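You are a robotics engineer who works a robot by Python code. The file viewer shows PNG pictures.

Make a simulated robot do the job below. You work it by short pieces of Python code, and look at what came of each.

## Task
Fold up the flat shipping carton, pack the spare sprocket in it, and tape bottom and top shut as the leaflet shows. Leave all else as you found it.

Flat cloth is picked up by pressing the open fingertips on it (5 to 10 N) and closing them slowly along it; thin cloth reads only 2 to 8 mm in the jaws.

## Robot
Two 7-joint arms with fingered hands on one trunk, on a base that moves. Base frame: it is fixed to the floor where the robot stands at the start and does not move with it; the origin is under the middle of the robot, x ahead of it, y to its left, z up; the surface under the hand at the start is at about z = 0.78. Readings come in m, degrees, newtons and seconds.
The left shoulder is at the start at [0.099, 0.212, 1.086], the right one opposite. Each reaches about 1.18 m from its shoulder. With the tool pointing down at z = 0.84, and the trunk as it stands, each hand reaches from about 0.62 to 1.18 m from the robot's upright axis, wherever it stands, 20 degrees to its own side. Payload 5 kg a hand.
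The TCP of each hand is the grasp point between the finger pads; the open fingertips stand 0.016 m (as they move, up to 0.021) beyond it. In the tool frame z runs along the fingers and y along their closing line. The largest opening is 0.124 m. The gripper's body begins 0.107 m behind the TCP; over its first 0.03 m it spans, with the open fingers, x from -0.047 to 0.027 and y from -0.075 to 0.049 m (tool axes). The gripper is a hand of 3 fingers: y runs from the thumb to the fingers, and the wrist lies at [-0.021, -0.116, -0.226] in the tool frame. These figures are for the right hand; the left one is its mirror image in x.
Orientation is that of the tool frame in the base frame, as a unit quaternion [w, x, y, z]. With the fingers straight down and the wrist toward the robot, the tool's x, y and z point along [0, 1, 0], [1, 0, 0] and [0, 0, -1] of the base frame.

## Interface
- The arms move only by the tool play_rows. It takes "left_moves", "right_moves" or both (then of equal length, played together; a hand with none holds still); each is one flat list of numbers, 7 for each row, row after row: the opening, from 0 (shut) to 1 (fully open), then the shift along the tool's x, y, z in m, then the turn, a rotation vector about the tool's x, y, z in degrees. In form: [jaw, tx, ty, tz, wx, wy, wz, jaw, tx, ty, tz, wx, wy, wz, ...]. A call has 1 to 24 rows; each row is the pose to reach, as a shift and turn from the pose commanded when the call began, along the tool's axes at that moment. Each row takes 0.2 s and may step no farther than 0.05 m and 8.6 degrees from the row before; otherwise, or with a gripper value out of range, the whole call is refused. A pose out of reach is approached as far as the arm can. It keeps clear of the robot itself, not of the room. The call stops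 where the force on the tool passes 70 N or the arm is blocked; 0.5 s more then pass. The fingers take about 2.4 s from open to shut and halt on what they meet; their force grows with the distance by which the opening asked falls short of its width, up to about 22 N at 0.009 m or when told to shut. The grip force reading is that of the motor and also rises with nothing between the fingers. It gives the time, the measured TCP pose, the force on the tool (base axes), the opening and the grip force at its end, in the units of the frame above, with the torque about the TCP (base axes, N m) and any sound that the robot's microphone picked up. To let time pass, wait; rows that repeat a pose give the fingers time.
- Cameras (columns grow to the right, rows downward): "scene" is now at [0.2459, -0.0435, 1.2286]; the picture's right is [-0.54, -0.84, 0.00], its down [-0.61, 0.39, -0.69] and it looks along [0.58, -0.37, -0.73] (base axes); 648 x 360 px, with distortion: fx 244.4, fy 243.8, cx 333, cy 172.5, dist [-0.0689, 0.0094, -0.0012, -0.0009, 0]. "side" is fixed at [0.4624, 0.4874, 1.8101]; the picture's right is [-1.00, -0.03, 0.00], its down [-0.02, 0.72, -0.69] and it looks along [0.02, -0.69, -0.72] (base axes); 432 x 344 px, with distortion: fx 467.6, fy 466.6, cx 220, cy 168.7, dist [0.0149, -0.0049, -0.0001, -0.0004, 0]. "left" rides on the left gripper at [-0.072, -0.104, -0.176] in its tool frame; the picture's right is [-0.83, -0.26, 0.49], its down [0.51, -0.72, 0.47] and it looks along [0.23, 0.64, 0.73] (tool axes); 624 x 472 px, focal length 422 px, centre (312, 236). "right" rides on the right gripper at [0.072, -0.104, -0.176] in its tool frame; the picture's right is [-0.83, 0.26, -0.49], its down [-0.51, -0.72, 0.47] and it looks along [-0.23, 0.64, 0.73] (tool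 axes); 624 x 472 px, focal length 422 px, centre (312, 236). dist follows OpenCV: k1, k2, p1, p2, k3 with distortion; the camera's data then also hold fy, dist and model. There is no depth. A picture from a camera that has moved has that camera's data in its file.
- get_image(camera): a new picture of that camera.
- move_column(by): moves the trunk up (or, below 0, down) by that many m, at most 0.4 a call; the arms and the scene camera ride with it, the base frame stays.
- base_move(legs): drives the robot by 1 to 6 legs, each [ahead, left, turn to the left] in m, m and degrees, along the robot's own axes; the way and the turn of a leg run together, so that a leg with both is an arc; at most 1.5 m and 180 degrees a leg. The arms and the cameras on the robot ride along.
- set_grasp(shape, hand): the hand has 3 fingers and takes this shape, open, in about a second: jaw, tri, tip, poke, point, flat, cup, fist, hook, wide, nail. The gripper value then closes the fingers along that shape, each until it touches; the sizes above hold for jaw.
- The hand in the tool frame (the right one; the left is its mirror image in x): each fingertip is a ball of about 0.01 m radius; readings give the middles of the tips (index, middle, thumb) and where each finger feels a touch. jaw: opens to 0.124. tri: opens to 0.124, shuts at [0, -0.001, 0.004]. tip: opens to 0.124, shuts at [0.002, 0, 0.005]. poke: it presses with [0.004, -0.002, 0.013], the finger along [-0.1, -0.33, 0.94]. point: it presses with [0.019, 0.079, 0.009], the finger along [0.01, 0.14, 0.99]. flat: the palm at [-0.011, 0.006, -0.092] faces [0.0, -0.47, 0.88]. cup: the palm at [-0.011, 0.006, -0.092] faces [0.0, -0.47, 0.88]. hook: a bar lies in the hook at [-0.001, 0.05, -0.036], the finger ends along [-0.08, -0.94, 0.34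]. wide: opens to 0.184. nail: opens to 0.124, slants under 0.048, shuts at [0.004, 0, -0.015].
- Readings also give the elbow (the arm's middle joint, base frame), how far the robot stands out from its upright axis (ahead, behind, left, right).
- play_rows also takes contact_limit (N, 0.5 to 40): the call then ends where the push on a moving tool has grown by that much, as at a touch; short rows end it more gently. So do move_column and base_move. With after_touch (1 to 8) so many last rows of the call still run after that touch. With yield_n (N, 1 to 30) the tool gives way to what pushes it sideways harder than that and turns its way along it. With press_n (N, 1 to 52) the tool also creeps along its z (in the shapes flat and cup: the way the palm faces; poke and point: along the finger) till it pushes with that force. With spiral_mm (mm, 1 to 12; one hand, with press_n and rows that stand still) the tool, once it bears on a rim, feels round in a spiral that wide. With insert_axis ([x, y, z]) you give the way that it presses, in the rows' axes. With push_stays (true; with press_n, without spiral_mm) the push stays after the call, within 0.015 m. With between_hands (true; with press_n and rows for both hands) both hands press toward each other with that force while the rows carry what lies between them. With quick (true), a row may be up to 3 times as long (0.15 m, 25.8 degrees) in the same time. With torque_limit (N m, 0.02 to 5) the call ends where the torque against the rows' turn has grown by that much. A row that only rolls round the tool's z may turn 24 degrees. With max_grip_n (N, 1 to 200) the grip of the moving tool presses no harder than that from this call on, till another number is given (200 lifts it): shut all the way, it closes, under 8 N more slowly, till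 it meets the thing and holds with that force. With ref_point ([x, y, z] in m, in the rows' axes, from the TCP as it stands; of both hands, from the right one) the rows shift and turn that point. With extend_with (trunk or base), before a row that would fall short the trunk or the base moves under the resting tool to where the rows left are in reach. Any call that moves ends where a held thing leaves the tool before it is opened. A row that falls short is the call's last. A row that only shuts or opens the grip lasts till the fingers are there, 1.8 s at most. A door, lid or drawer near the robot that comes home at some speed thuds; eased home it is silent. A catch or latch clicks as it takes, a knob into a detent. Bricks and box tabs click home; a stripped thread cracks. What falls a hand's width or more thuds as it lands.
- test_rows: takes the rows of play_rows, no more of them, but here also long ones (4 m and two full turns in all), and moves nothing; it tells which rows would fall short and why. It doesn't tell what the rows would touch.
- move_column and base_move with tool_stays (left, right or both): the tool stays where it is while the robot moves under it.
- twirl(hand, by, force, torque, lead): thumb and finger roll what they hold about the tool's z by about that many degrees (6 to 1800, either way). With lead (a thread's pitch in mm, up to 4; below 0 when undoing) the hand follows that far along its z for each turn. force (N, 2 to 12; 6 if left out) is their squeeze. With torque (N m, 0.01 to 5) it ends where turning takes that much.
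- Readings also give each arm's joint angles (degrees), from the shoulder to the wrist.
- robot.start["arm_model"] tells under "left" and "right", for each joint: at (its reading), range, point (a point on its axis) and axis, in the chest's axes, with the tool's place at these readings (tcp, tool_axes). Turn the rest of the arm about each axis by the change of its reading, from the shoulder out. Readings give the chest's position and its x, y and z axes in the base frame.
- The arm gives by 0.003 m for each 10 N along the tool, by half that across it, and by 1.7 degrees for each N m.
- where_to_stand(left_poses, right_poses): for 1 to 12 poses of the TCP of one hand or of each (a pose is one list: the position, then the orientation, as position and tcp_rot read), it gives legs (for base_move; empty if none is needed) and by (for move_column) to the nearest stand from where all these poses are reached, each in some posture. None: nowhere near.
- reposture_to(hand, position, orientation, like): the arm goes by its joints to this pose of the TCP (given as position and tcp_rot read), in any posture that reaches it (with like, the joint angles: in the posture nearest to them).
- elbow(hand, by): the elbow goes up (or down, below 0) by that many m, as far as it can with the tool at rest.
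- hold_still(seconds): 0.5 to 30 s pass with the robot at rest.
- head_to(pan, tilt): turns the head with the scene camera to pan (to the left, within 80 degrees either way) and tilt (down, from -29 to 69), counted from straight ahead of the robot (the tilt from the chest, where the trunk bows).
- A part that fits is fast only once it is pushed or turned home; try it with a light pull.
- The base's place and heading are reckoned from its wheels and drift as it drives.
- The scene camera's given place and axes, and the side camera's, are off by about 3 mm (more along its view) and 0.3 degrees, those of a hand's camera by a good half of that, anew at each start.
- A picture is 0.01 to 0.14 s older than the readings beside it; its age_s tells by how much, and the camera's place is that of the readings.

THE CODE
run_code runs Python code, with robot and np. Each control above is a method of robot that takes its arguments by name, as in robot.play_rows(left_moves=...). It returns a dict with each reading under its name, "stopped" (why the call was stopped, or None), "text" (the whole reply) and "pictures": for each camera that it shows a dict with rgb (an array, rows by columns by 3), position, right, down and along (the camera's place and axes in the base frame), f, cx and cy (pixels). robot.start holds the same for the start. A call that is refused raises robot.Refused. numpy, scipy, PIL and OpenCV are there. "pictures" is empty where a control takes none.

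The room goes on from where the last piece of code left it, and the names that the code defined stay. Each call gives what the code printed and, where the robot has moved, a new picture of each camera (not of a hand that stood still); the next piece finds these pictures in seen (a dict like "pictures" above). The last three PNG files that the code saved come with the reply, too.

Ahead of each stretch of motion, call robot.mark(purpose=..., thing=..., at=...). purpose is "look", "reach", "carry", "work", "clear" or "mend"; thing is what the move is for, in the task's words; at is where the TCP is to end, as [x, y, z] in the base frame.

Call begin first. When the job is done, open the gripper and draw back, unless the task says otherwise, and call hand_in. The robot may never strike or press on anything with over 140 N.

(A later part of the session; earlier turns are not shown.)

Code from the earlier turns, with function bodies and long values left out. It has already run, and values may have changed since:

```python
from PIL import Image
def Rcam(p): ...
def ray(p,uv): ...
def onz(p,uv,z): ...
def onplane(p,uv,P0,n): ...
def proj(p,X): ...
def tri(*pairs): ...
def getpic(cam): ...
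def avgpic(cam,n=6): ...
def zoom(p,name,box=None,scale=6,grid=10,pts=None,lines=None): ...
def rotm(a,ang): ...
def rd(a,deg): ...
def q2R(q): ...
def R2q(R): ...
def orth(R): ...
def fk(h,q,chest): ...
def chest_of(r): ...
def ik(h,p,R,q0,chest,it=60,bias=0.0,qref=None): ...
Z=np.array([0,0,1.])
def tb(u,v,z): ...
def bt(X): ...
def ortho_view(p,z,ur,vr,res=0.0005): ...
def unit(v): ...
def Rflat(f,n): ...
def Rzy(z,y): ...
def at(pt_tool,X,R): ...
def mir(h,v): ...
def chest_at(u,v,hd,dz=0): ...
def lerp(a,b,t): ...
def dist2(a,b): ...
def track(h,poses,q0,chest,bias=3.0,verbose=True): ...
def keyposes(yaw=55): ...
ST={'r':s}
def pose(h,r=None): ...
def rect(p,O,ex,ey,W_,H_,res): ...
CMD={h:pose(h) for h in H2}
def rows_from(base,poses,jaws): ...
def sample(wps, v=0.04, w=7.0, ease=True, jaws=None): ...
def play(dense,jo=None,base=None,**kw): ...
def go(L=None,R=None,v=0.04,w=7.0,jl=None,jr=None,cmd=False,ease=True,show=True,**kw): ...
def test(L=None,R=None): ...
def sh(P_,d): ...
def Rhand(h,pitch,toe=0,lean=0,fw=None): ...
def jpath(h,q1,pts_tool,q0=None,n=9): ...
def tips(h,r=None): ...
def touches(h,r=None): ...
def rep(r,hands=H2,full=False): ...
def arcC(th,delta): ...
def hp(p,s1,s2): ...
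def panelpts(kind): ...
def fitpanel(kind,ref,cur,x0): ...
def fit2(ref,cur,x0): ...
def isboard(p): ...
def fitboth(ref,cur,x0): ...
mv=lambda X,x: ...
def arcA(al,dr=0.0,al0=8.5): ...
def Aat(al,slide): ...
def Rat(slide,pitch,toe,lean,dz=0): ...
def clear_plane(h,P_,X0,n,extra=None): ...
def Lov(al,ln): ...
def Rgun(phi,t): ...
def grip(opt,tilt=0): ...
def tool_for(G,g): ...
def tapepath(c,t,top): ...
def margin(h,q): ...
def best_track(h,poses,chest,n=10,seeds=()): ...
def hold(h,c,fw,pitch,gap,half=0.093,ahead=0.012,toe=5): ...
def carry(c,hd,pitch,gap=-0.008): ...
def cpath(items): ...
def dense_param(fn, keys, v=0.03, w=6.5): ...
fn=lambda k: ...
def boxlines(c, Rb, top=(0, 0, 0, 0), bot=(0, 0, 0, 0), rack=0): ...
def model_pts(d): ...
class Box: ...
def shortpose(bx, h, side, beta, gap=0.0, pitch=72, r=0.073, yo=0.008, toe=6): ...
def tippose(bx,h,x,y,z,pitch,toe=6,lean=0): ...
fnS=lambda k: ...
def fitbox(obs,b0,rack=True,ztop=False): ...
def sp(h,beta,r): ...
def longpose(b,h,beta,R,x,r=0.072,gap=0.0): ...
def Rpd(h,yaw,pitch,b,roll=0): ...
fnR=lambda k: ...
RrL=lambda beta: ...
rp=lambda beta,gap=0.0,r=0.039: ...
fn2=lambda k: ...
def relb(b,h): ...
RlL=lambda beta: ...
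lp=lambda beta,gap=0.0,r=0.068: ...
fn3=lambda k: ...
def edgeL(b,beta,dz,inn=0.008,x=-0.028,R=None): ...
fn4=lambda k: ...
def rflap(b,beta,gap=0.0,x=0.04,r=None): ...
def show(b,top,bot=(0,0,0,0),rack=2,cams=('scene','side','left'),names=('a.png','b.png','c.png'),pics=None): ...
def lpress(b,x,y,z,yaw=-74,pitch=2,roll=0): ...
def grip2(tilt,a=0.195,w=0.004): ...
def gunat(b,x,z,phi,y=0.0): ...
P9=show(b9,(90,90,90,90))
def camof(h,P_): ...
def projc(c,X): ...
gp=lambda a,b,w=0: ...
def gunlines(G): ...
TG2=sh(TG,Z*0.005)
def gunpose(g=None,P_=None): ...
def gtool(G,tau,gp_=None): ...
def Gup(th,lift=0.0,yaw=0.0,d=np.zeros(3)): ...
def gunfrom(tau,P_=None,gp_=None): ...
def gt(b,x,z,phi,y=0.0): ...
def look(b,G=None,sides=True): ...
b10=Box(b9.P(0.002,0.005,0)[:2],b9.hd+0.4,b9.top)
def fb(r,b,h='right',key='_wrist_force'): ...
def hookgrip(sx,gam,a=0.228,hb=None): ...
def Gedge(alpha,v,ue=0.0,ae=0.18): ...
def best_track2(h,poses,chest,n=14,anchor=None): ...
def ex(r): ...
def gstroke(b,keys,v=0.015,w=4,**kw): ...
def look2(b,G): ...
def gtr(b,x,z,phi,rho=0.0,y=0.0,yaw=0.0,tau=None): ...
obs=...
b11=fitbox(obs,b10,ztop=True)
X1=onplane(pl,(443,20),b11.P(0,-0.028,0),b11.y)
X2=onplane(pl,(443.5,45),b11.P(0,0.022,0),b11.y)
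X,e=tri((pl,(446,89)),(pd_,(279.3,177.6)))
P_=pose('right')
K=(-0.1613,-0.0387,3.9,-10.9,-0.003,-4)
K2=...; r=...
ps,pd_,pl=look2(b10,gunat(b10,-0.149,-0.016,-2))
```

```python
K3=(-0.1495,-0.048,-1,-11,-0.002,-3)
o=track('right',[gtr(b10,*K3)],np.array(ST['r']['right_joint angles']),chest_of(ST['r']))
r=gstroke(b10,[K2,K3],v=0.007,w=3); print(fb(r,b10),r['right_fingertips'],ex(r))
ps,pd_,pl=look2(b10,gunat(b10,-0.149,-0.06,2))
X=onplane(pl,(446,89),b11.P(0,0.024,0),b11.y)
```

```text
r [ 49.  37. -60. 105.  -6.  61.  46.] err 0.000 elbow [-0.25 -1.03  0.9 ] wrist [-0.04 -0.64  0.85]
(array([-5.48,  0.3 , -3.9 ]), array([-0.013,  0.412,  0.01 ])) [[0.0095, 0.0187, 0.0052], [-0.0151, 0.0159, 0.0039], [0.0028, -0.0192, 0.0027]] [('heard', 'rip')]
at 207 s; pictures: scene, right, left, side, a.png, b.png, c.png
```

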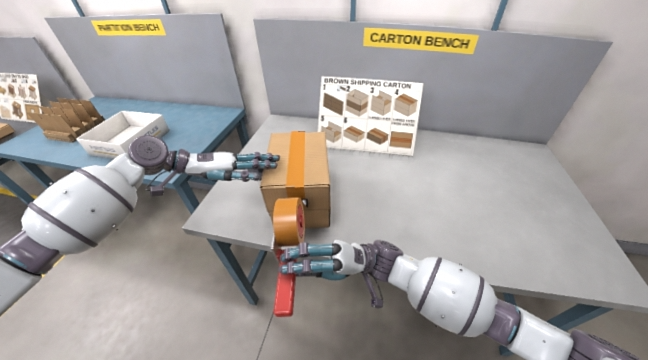

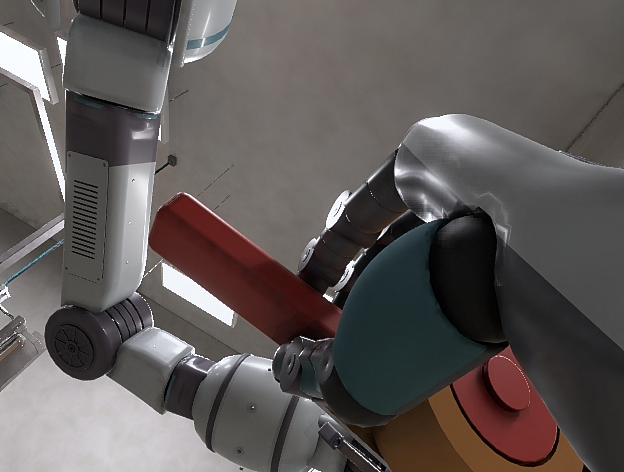

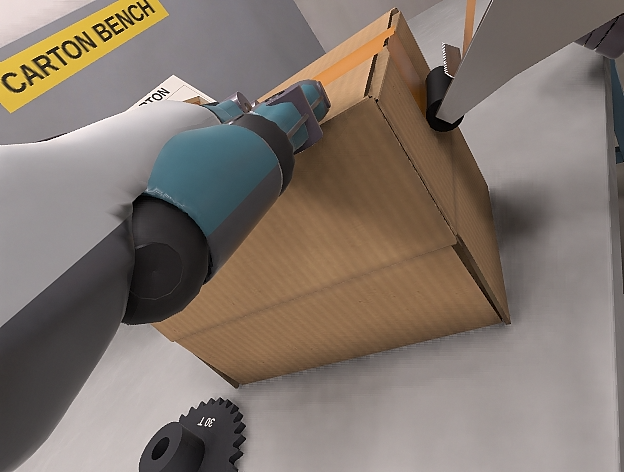

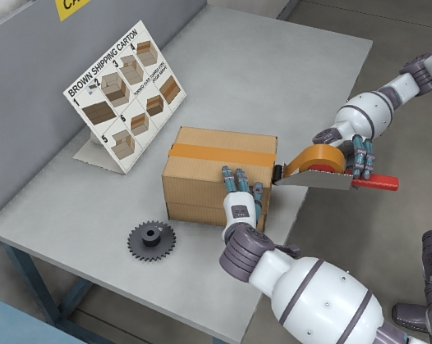

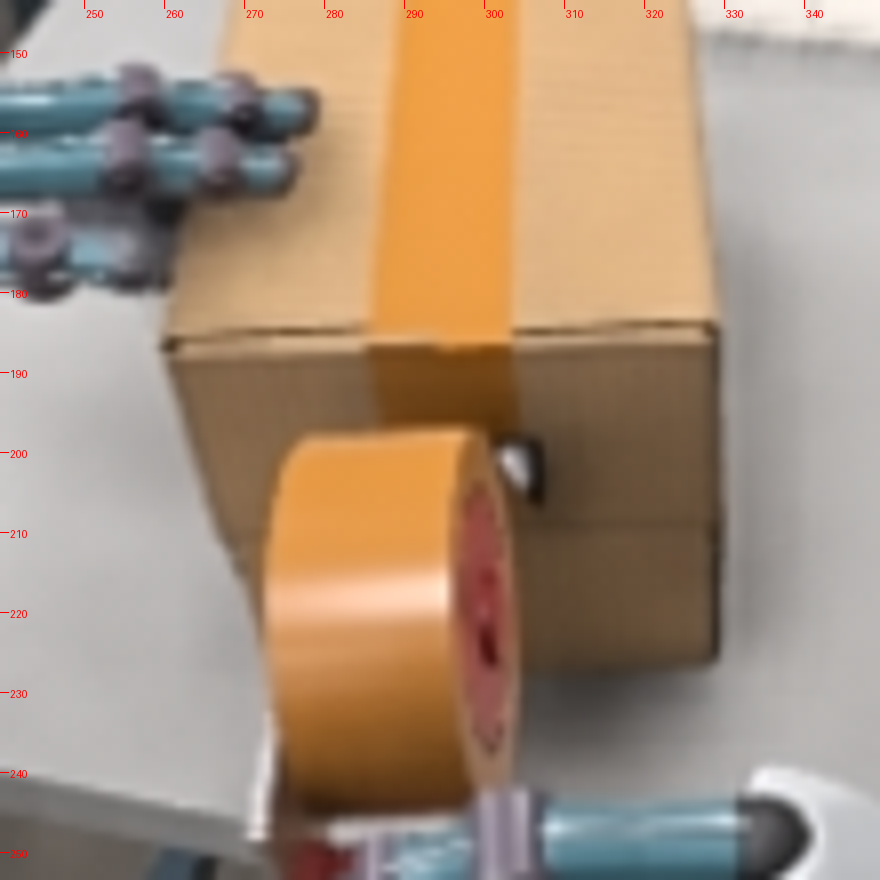

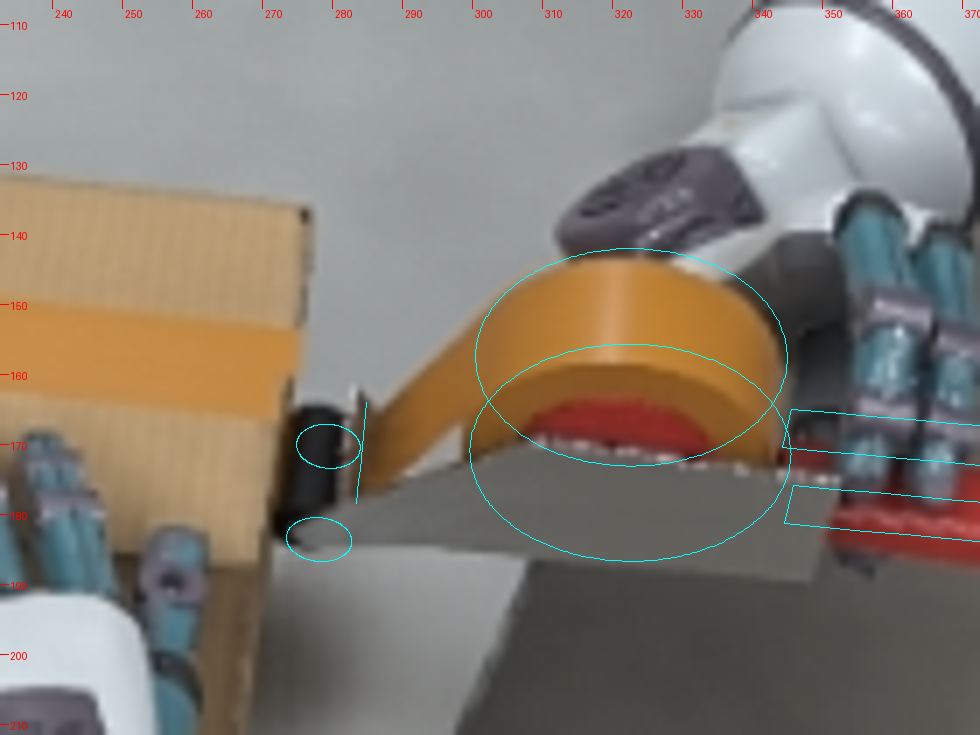

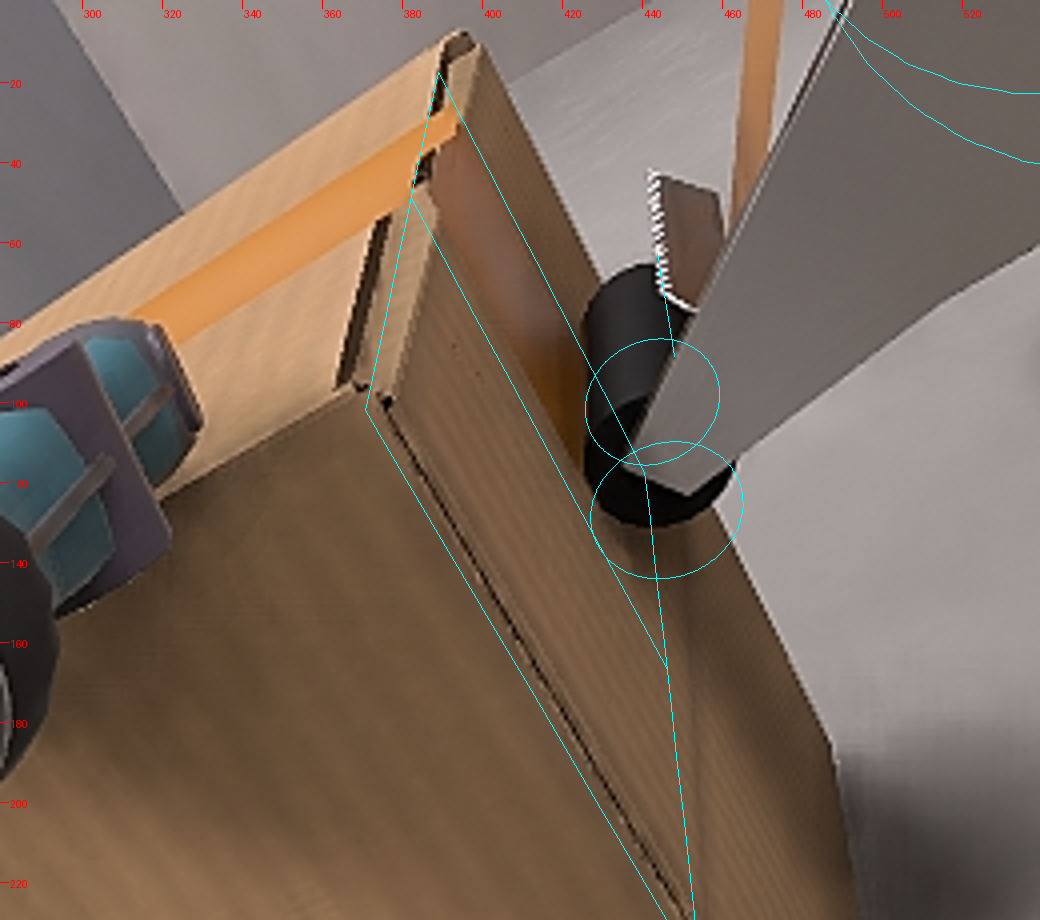

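```python
zoom(pl,'c.png',(400,0,624,160),5,20)
n_=rd(Z,-3)@b10.y; O=onplane(pl,(444.8,111.8),b11.P(-0.145,0.024,0),n_); print('roller',np.round(b11.inv(O),4))
t_=rd(Z,-3)@(-b10.x)
def rel2(uv,dy): X=onplane(pl,uv,O+n_*dy,n_)-O; return np.array([X@t_,X[2]])
lo1,lo2=rel2((453,122.5),0.005),rel2((515,75),0.005)
for nm,uv,dy in (('blade L',(445,72),-0.001),('blade R',(442.5,42),-0.052),('blade root R',(459,48),-0.052),('plate corner up',(434.5,115),0.005),('plate edge up',(490,0),0.005),('plate corner lo',(453,122.5),0.005),('plate edge lo',(515,75),0.005),('plate edge lo2',(600,22),0.005),('top edge',(388,52),0.0)):
    v=rel2(uv,dy); print(nm,np.round(v,4),round(np.linalg.norm(v),4),round(np.degrees(np.arctan2(v[1],v[0])),1))
P_=pose('right'); v=P_[0]+P_[1]@[0,0,0.004]-O; print('pinch',v@t_,v[2],np.degrees(np.arctan2(v[2],v@t_)))
```

```text
roller [-0.149   0.0243 -0.0509]
blade L [0.0104 0.0233] 0.0255 65.9
blade R [0.0104 0.0271] 0.029 69.0
blade root R [0.0183 0.0176] 0.0254 43.8
plate corner up [-0.0056  0.0031] 0.0064 150.7
plate edge up [0.0468 0.0486] 0.0674 46.1
plate corner lo [ 0.0024 -0.0072] 0.0076 -71.6
plate edge lo [0.0445 0.0036] 0.0447 4.6
plate edge lo2 [0.0893 0.0094] 0.0898 6.0
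top edge [-0.0137  0.0519] 0.0537 104.7
pinch 0.1986378322456106 0.033358436315954476 9.533067571873245
at 207 s; pictures: c.png
```

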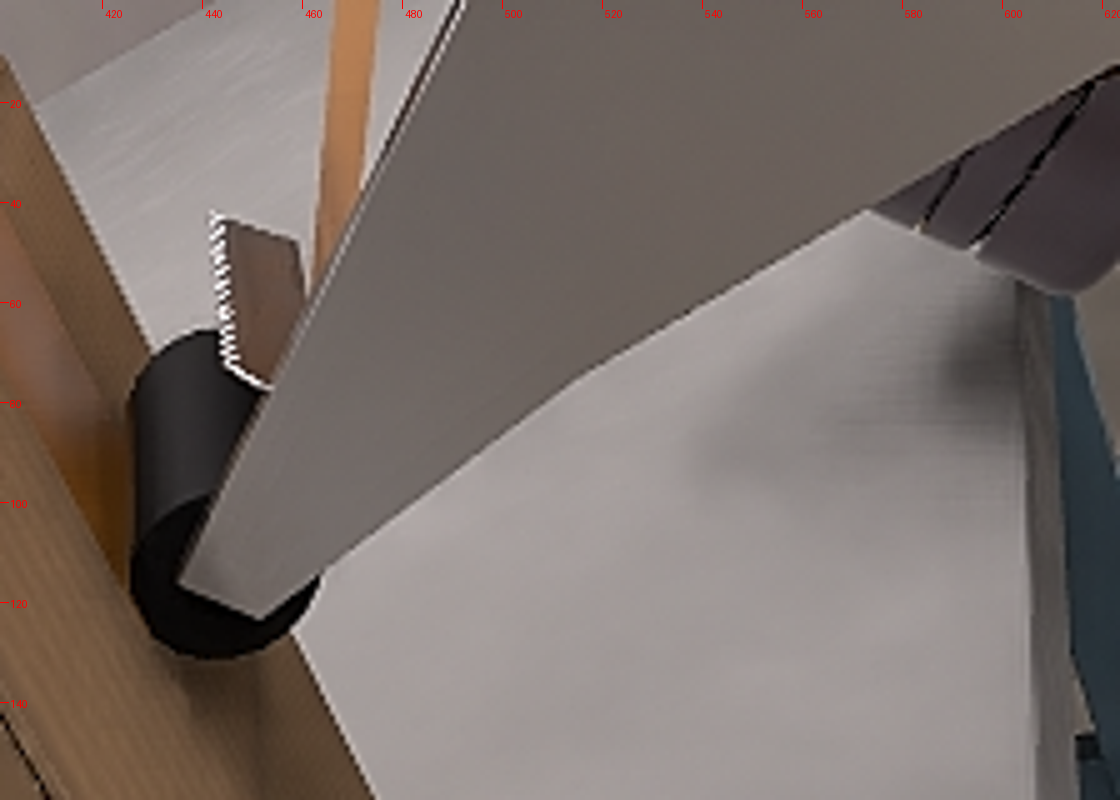

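```python
K4=(-0.1495,-0.064,0.5,-11,-0.002,-3)
r=gstroke(b10,[K3,K4],v=0.006,w=3); print(fb(r,b10),r['right_fingertips'],ex(r))
pl=avgpic('left',4); ps=avgpic('scene',5)
zoom(pl,'c.png',(360,0,560,200),5,20); zoom(ps,'a.png',(255,170,335,240),11,10)
```

```text
(array([-5.37,  0.21, -4.  ]), array([ 0.041,  0.459, -0.04 ])) [[0.0095, 0.0187, 0.0052], [-0.0155, 0.0146, 0.0039], [0.0017, -0.019, 0.0035]] []
at 208 s; pictures: scene, right, left, side, c.png, a.png
```

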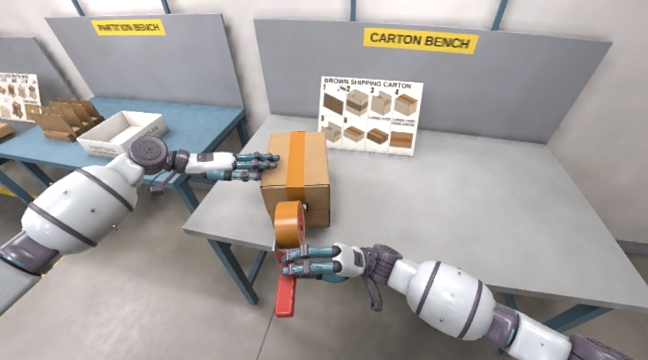

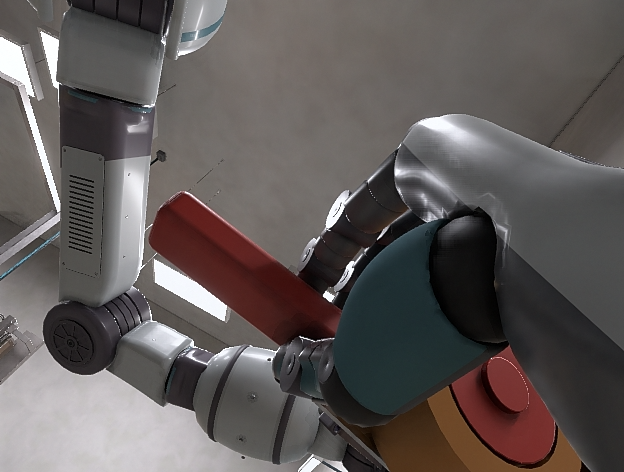

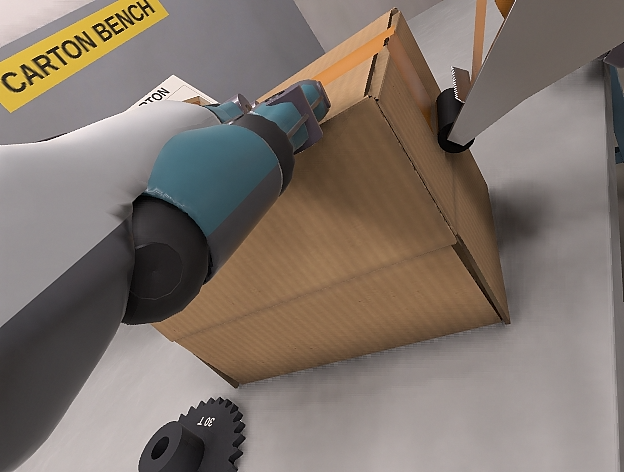

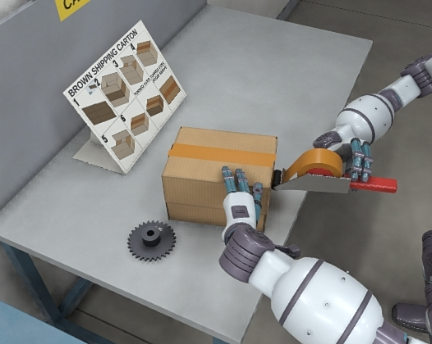

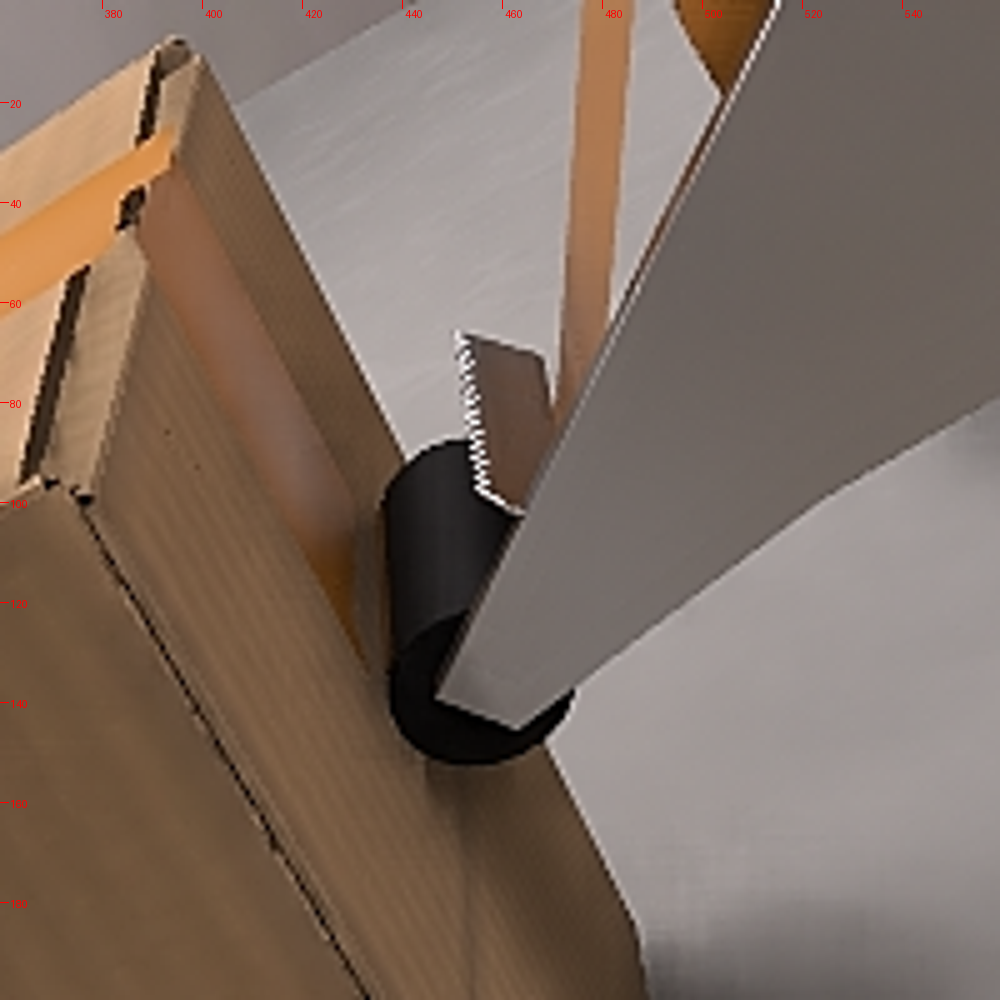

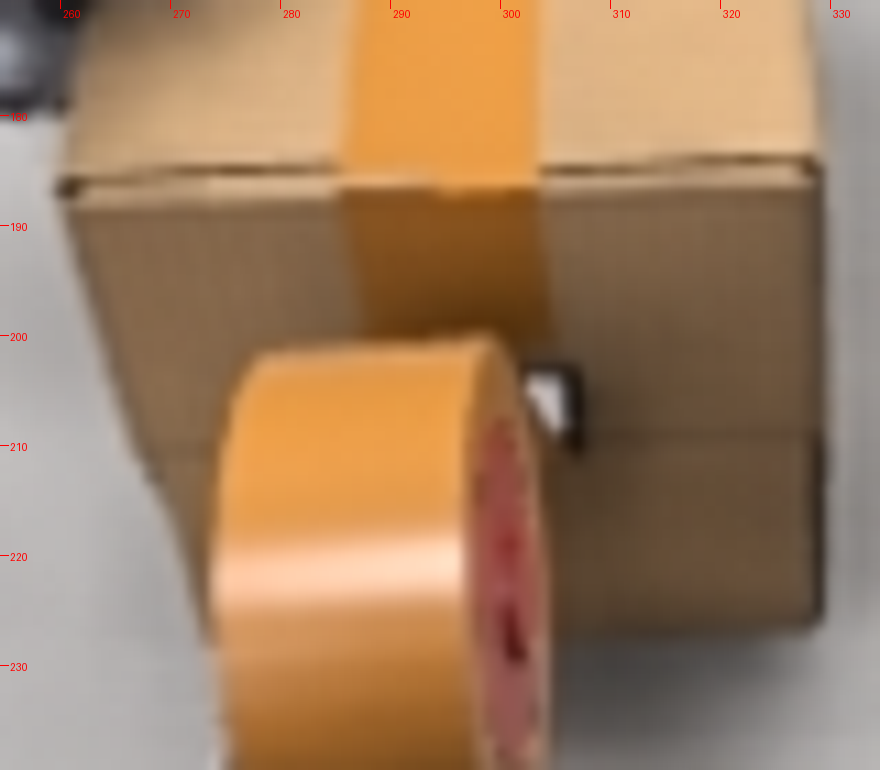

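```python
robot.mark(purpose='work',thing='cutting the tape',at=gtr(b10,-0.151,-0.066,52,-15,-0.002,-3)[0].tolist())
K5=(-0.152,-0.066,25,-13,-0.002,-3); K6=(-0.151,-0.066,52,-14,-0.002,-3)
r=gstroke(b10,[K4,K5,K6],v=0.025,w=5); print(fb(r,b10),r['right_fingertips'],ex(r))
pl=avgpic('left',4); ps=avgpic('scene',5)
zoom(pl,'c.png',(340,0,540,200),5,20); zoom(ps,'a.png',(245,150,345,240),9,10)
```

```text
(array([-8.63, -1.12,  2.6 ]), array([0.025, 0.507, 0.05 ])) [[0.0095, 0.0187, 0.0052], [-0.0159, 0.0138, 0.0041], [0.001, -0.0201, 0.0037]] []
at 210 s; pictures: scene, right, side, c.png, a.png
```

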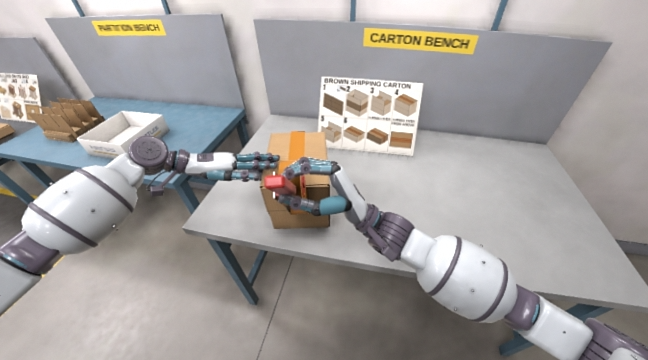

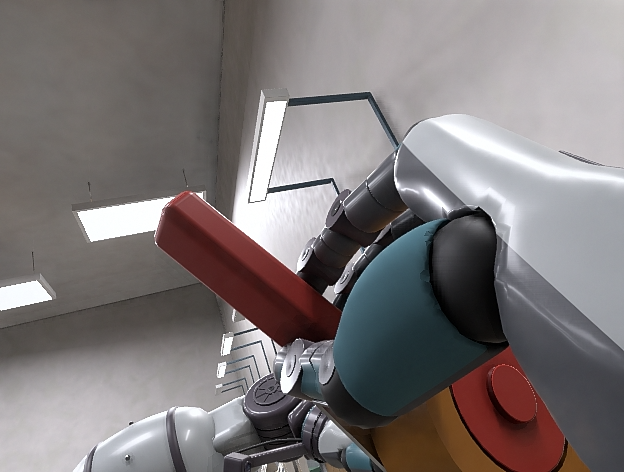

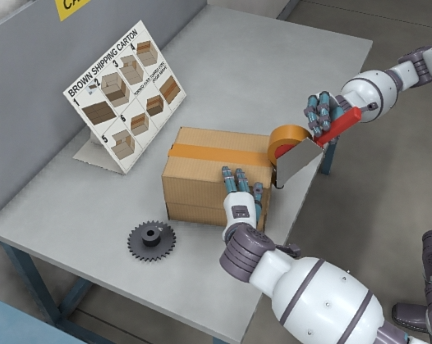

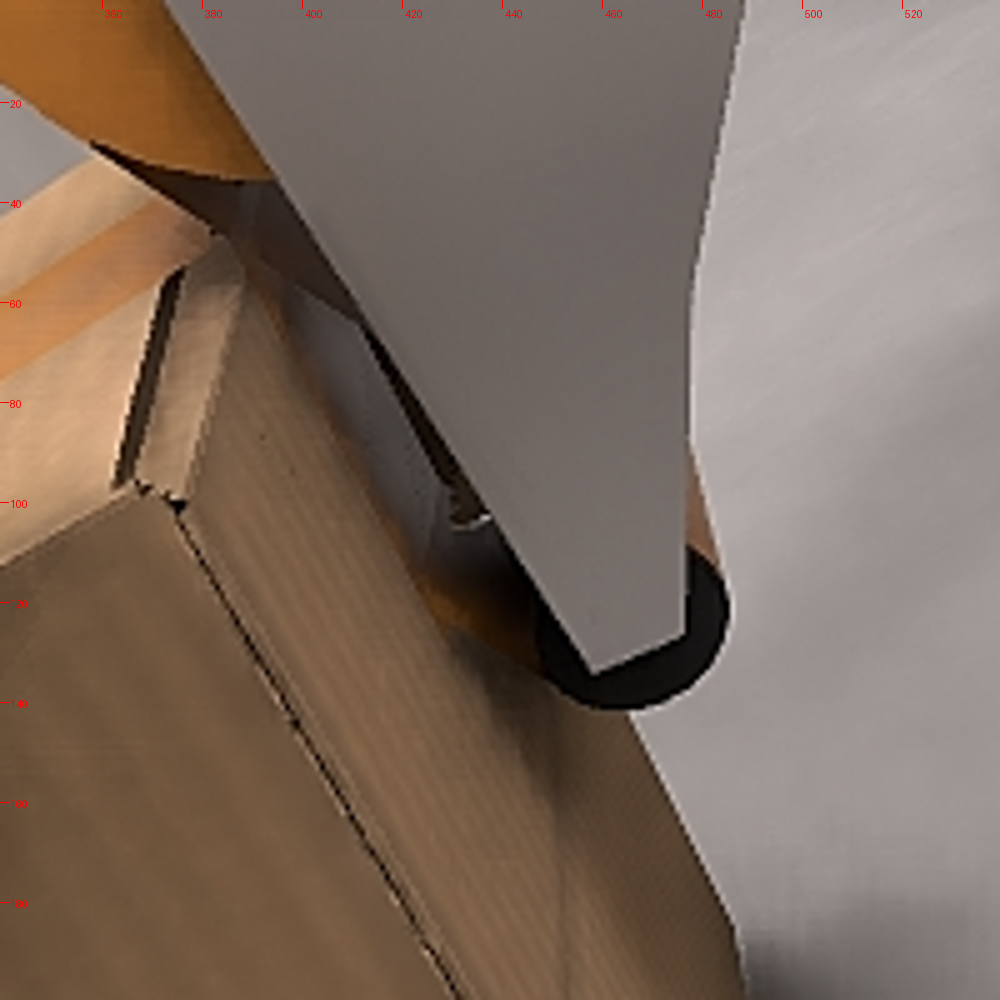

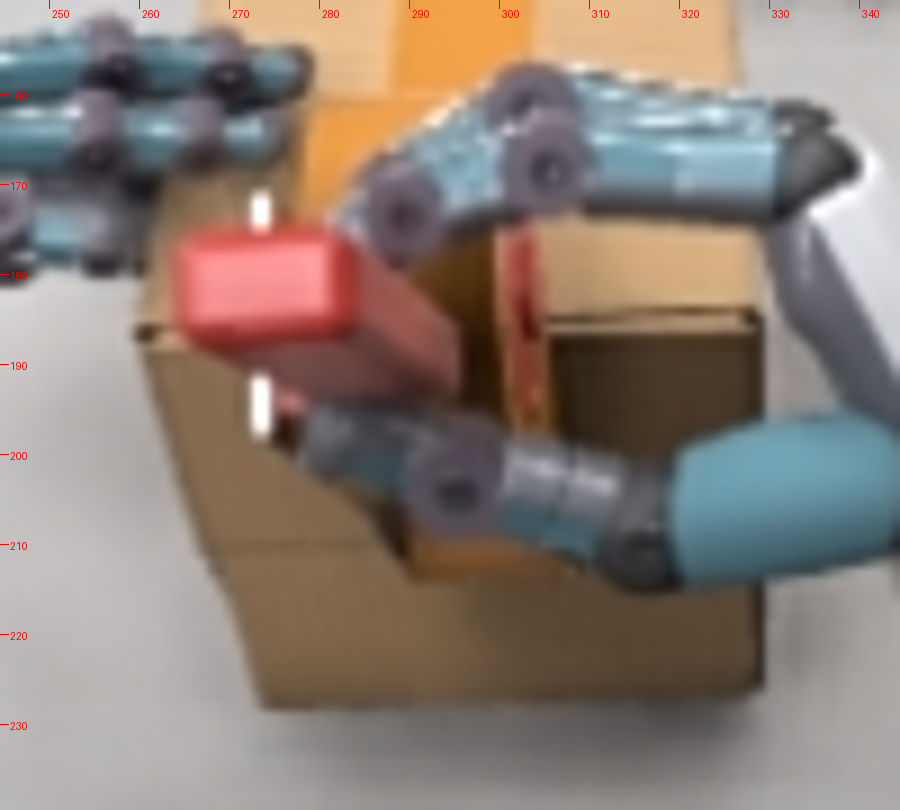

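```python
K7=(-0.151,-0.046,52,-14,-0.002,-3)
r=gstroke(b10,[K6,K7],v=0.006,w=3); print(fb(r,b10),r['right_fingertips'],ex(r))
pl=avgpic('left',4); ps=avgpic('scene',5)
im=pl['rgb'].astype(float)/255; pl2=dict(pl); pl2['rgb']=(255*im**0.6).astype(np.uint8)
zoom(pl2,'c.png',(340,0,500,160),6,20)
```

```text
(array([-1.73, -0.63, -4.4 ]), array([-0.042,  0.479,  0.02 ])) [[0.0095, 0.0187, 0.0052], [-0.0159, 0.0138, 0.0041], [0.0006, -0.0205, 0.0042]] []
at 212 s; pictures: scene, right, left, side, c.png
```

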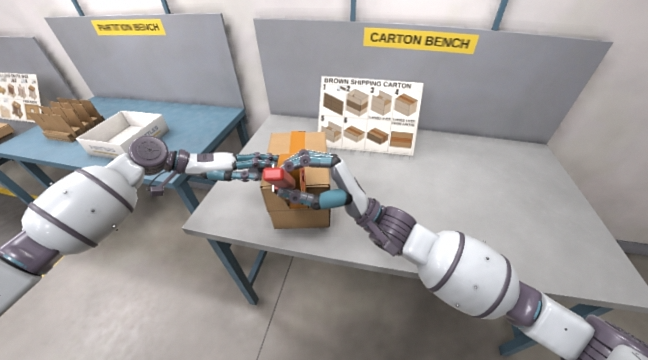

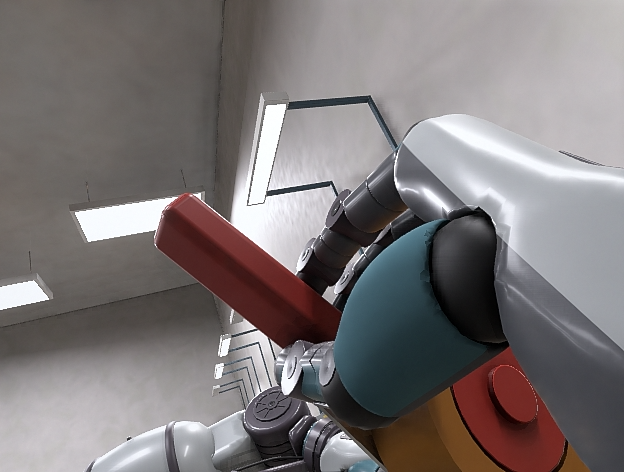

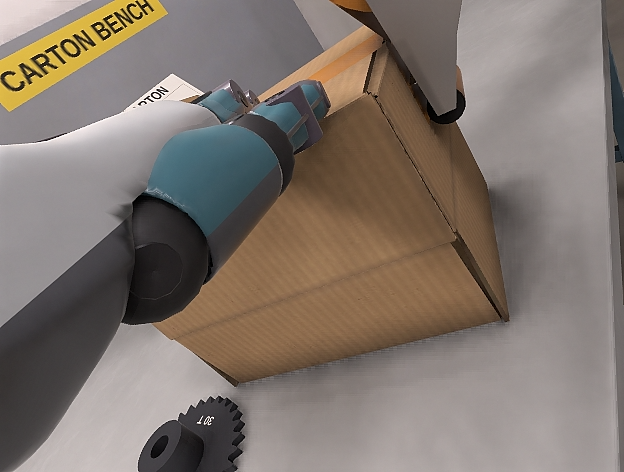

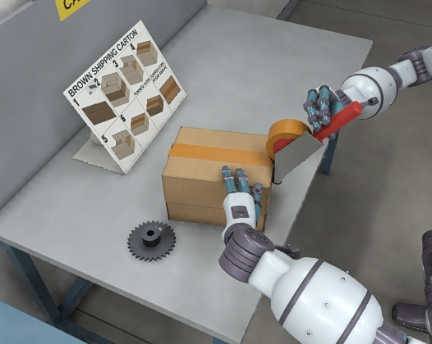

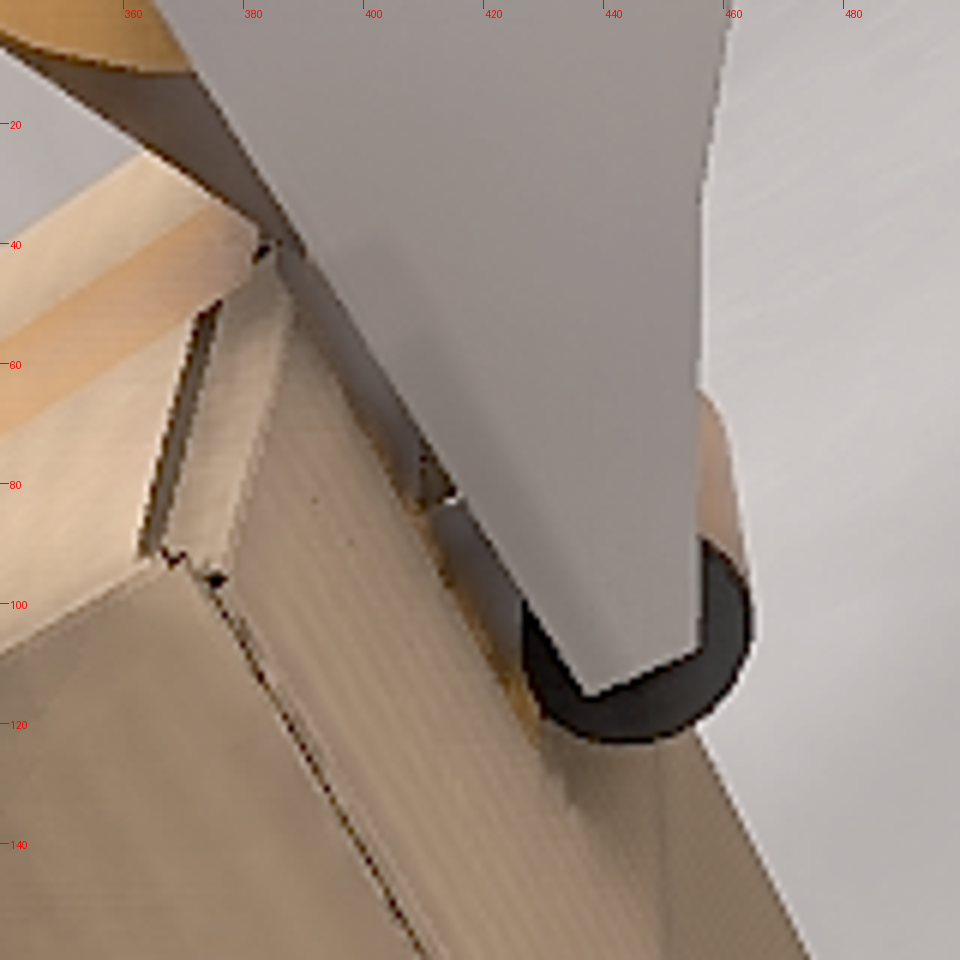

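```python
for rho in (-18,-22,-26):
    K7=(-0.151,-0.045,53,rho,-0.002,-3); P0=gtr(b10,*K7)
    r=play({'right':[lerp(CMD['right'],P0,0.5),P0]},base={'right':CMD['right']})
    print(rho,fb(r,b10),r['right_fingertips'],r['right_touch'],ex(r))
    if 'heard' in r or r['right_fingertips'][2][0]>0.008: break
pl=avgpic('left',4)
im=pl['rgb'].astype(float)/255; pl2=dict(pl); pl2['rgb']=(255*im**0.6).astype(np.uint8)
zoom(pl2,'c.png',(340,0,500,160),6,20)
```

```text
-18 (array([-2.61,  0.67, -4.5 ]), array([ 0.023,  0.679, -0.01 ])) [[0.0095, 0.0187, 0.0052], [-0.0149, 0.014, 0.0025], [0.0006, -0.0205, 0.0042]] [[0.0111, 0.0128, 0.0053], [-0.0121, 0.0061, 0.0032], [-0.0013, -0.0145, 0.0042]] [('heard', 'snap')]
at 213 s; pictures: scene, left, side, c.png
```

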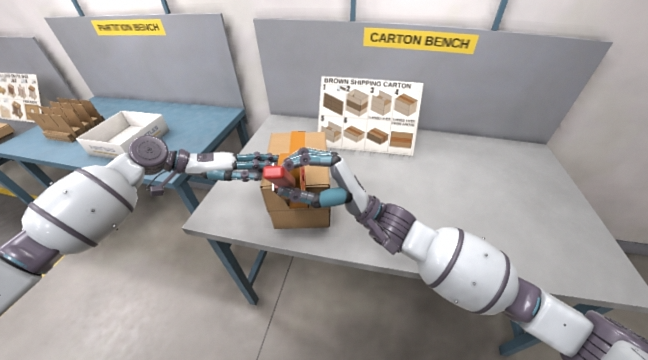

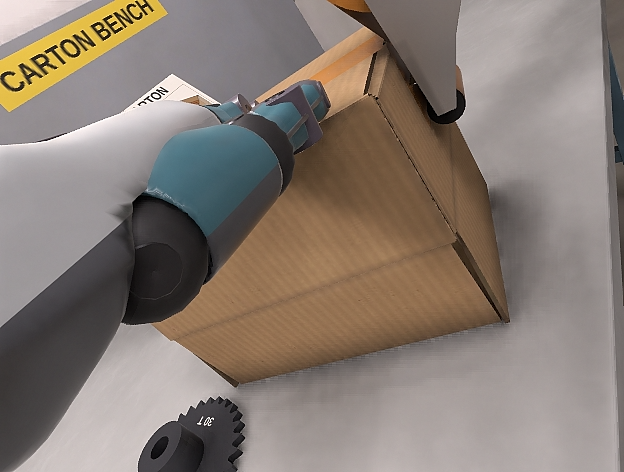

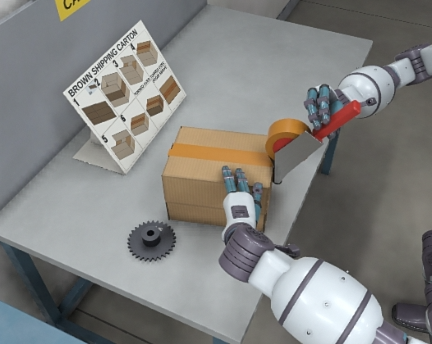

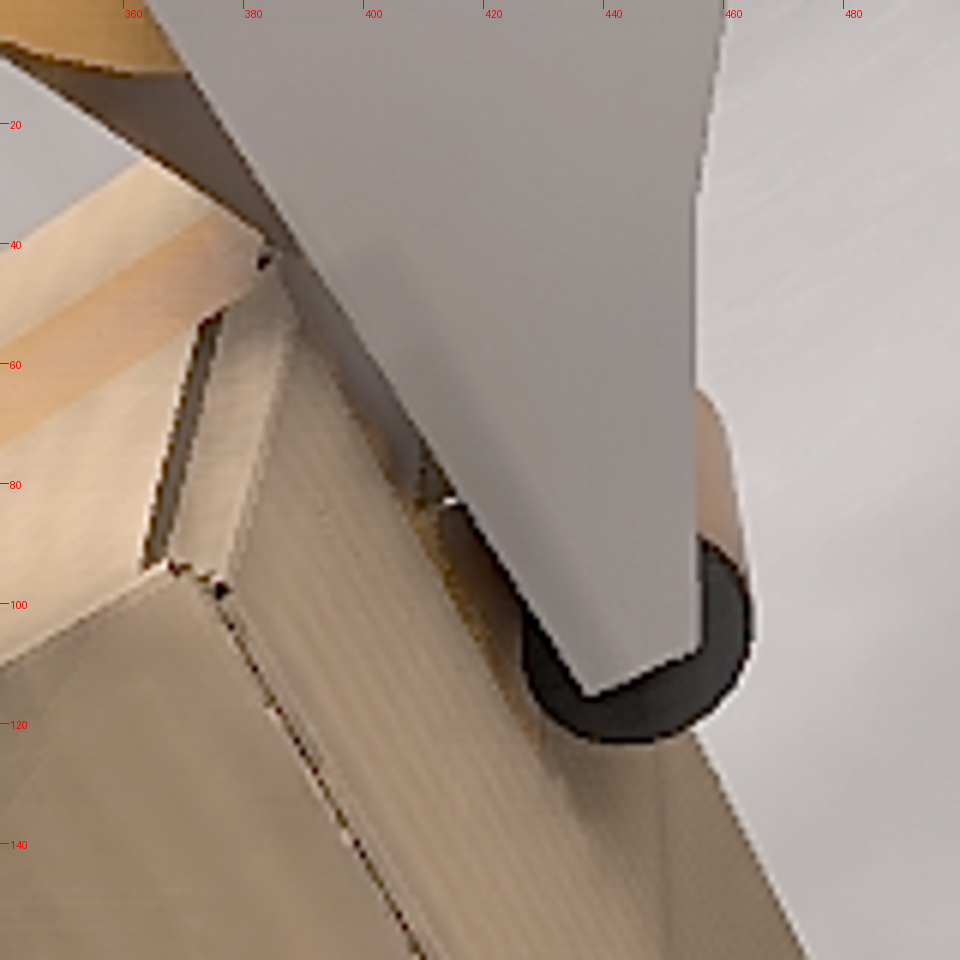

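```python
robot.mark(purpose='carry',thing='tape gun back to its place',at=TG2[0].tolist())
r=gstroke(b10,[K7,(-0.175,-0.04,56,-11,-0.004,-3),(-0.195,-0.03,75,-7,-0.09,-12),(-0.14,-0.03,95,-4,-0.25,-35)],v=0.04,w=7); print(fb(r,b10),r['right_fingertips'],ex(r),r['right_joint angles'])
ps=avgpic('scene',16); pd_=avgpic('side',16); pl=avgpic('left',3)
def crop(p,box,sc): 
    im=Image.fromarray(p['rgb']).crop(box); return np.array(im.resize((im.width*sc,im.height*sc),Image.BICUBIC))
Image.fromarray(np.hstack([crop(P9['side'],(158,132,188,168),18),crop(pd_,(158,132,188,168),18)])).save('b.png')
Image.fromarray(np.vstack([crop(P9['scene'],(275,122,320,142),20),crop(ps,(275,122,320,142),20)])).save('a.png')
zoom(pl,'c.png',(340,0,500,160),6,20)
```

```text
(array([ 0.05, -0.4 , -3.9 ]), array([-0.   ,  0.081, -0.06 ])) [[0.01, 0.0173, 0.0049], [-0.0147, 0.0172, 0.0044], [-0.0022, -0.0191, 0.0031]] [] [32.4, 28.2, -2.8, 127.4, 33.5, -34.0, 96.7]
at 216 s; pictures: scene, right, side, b.png, a.png, c.png
```

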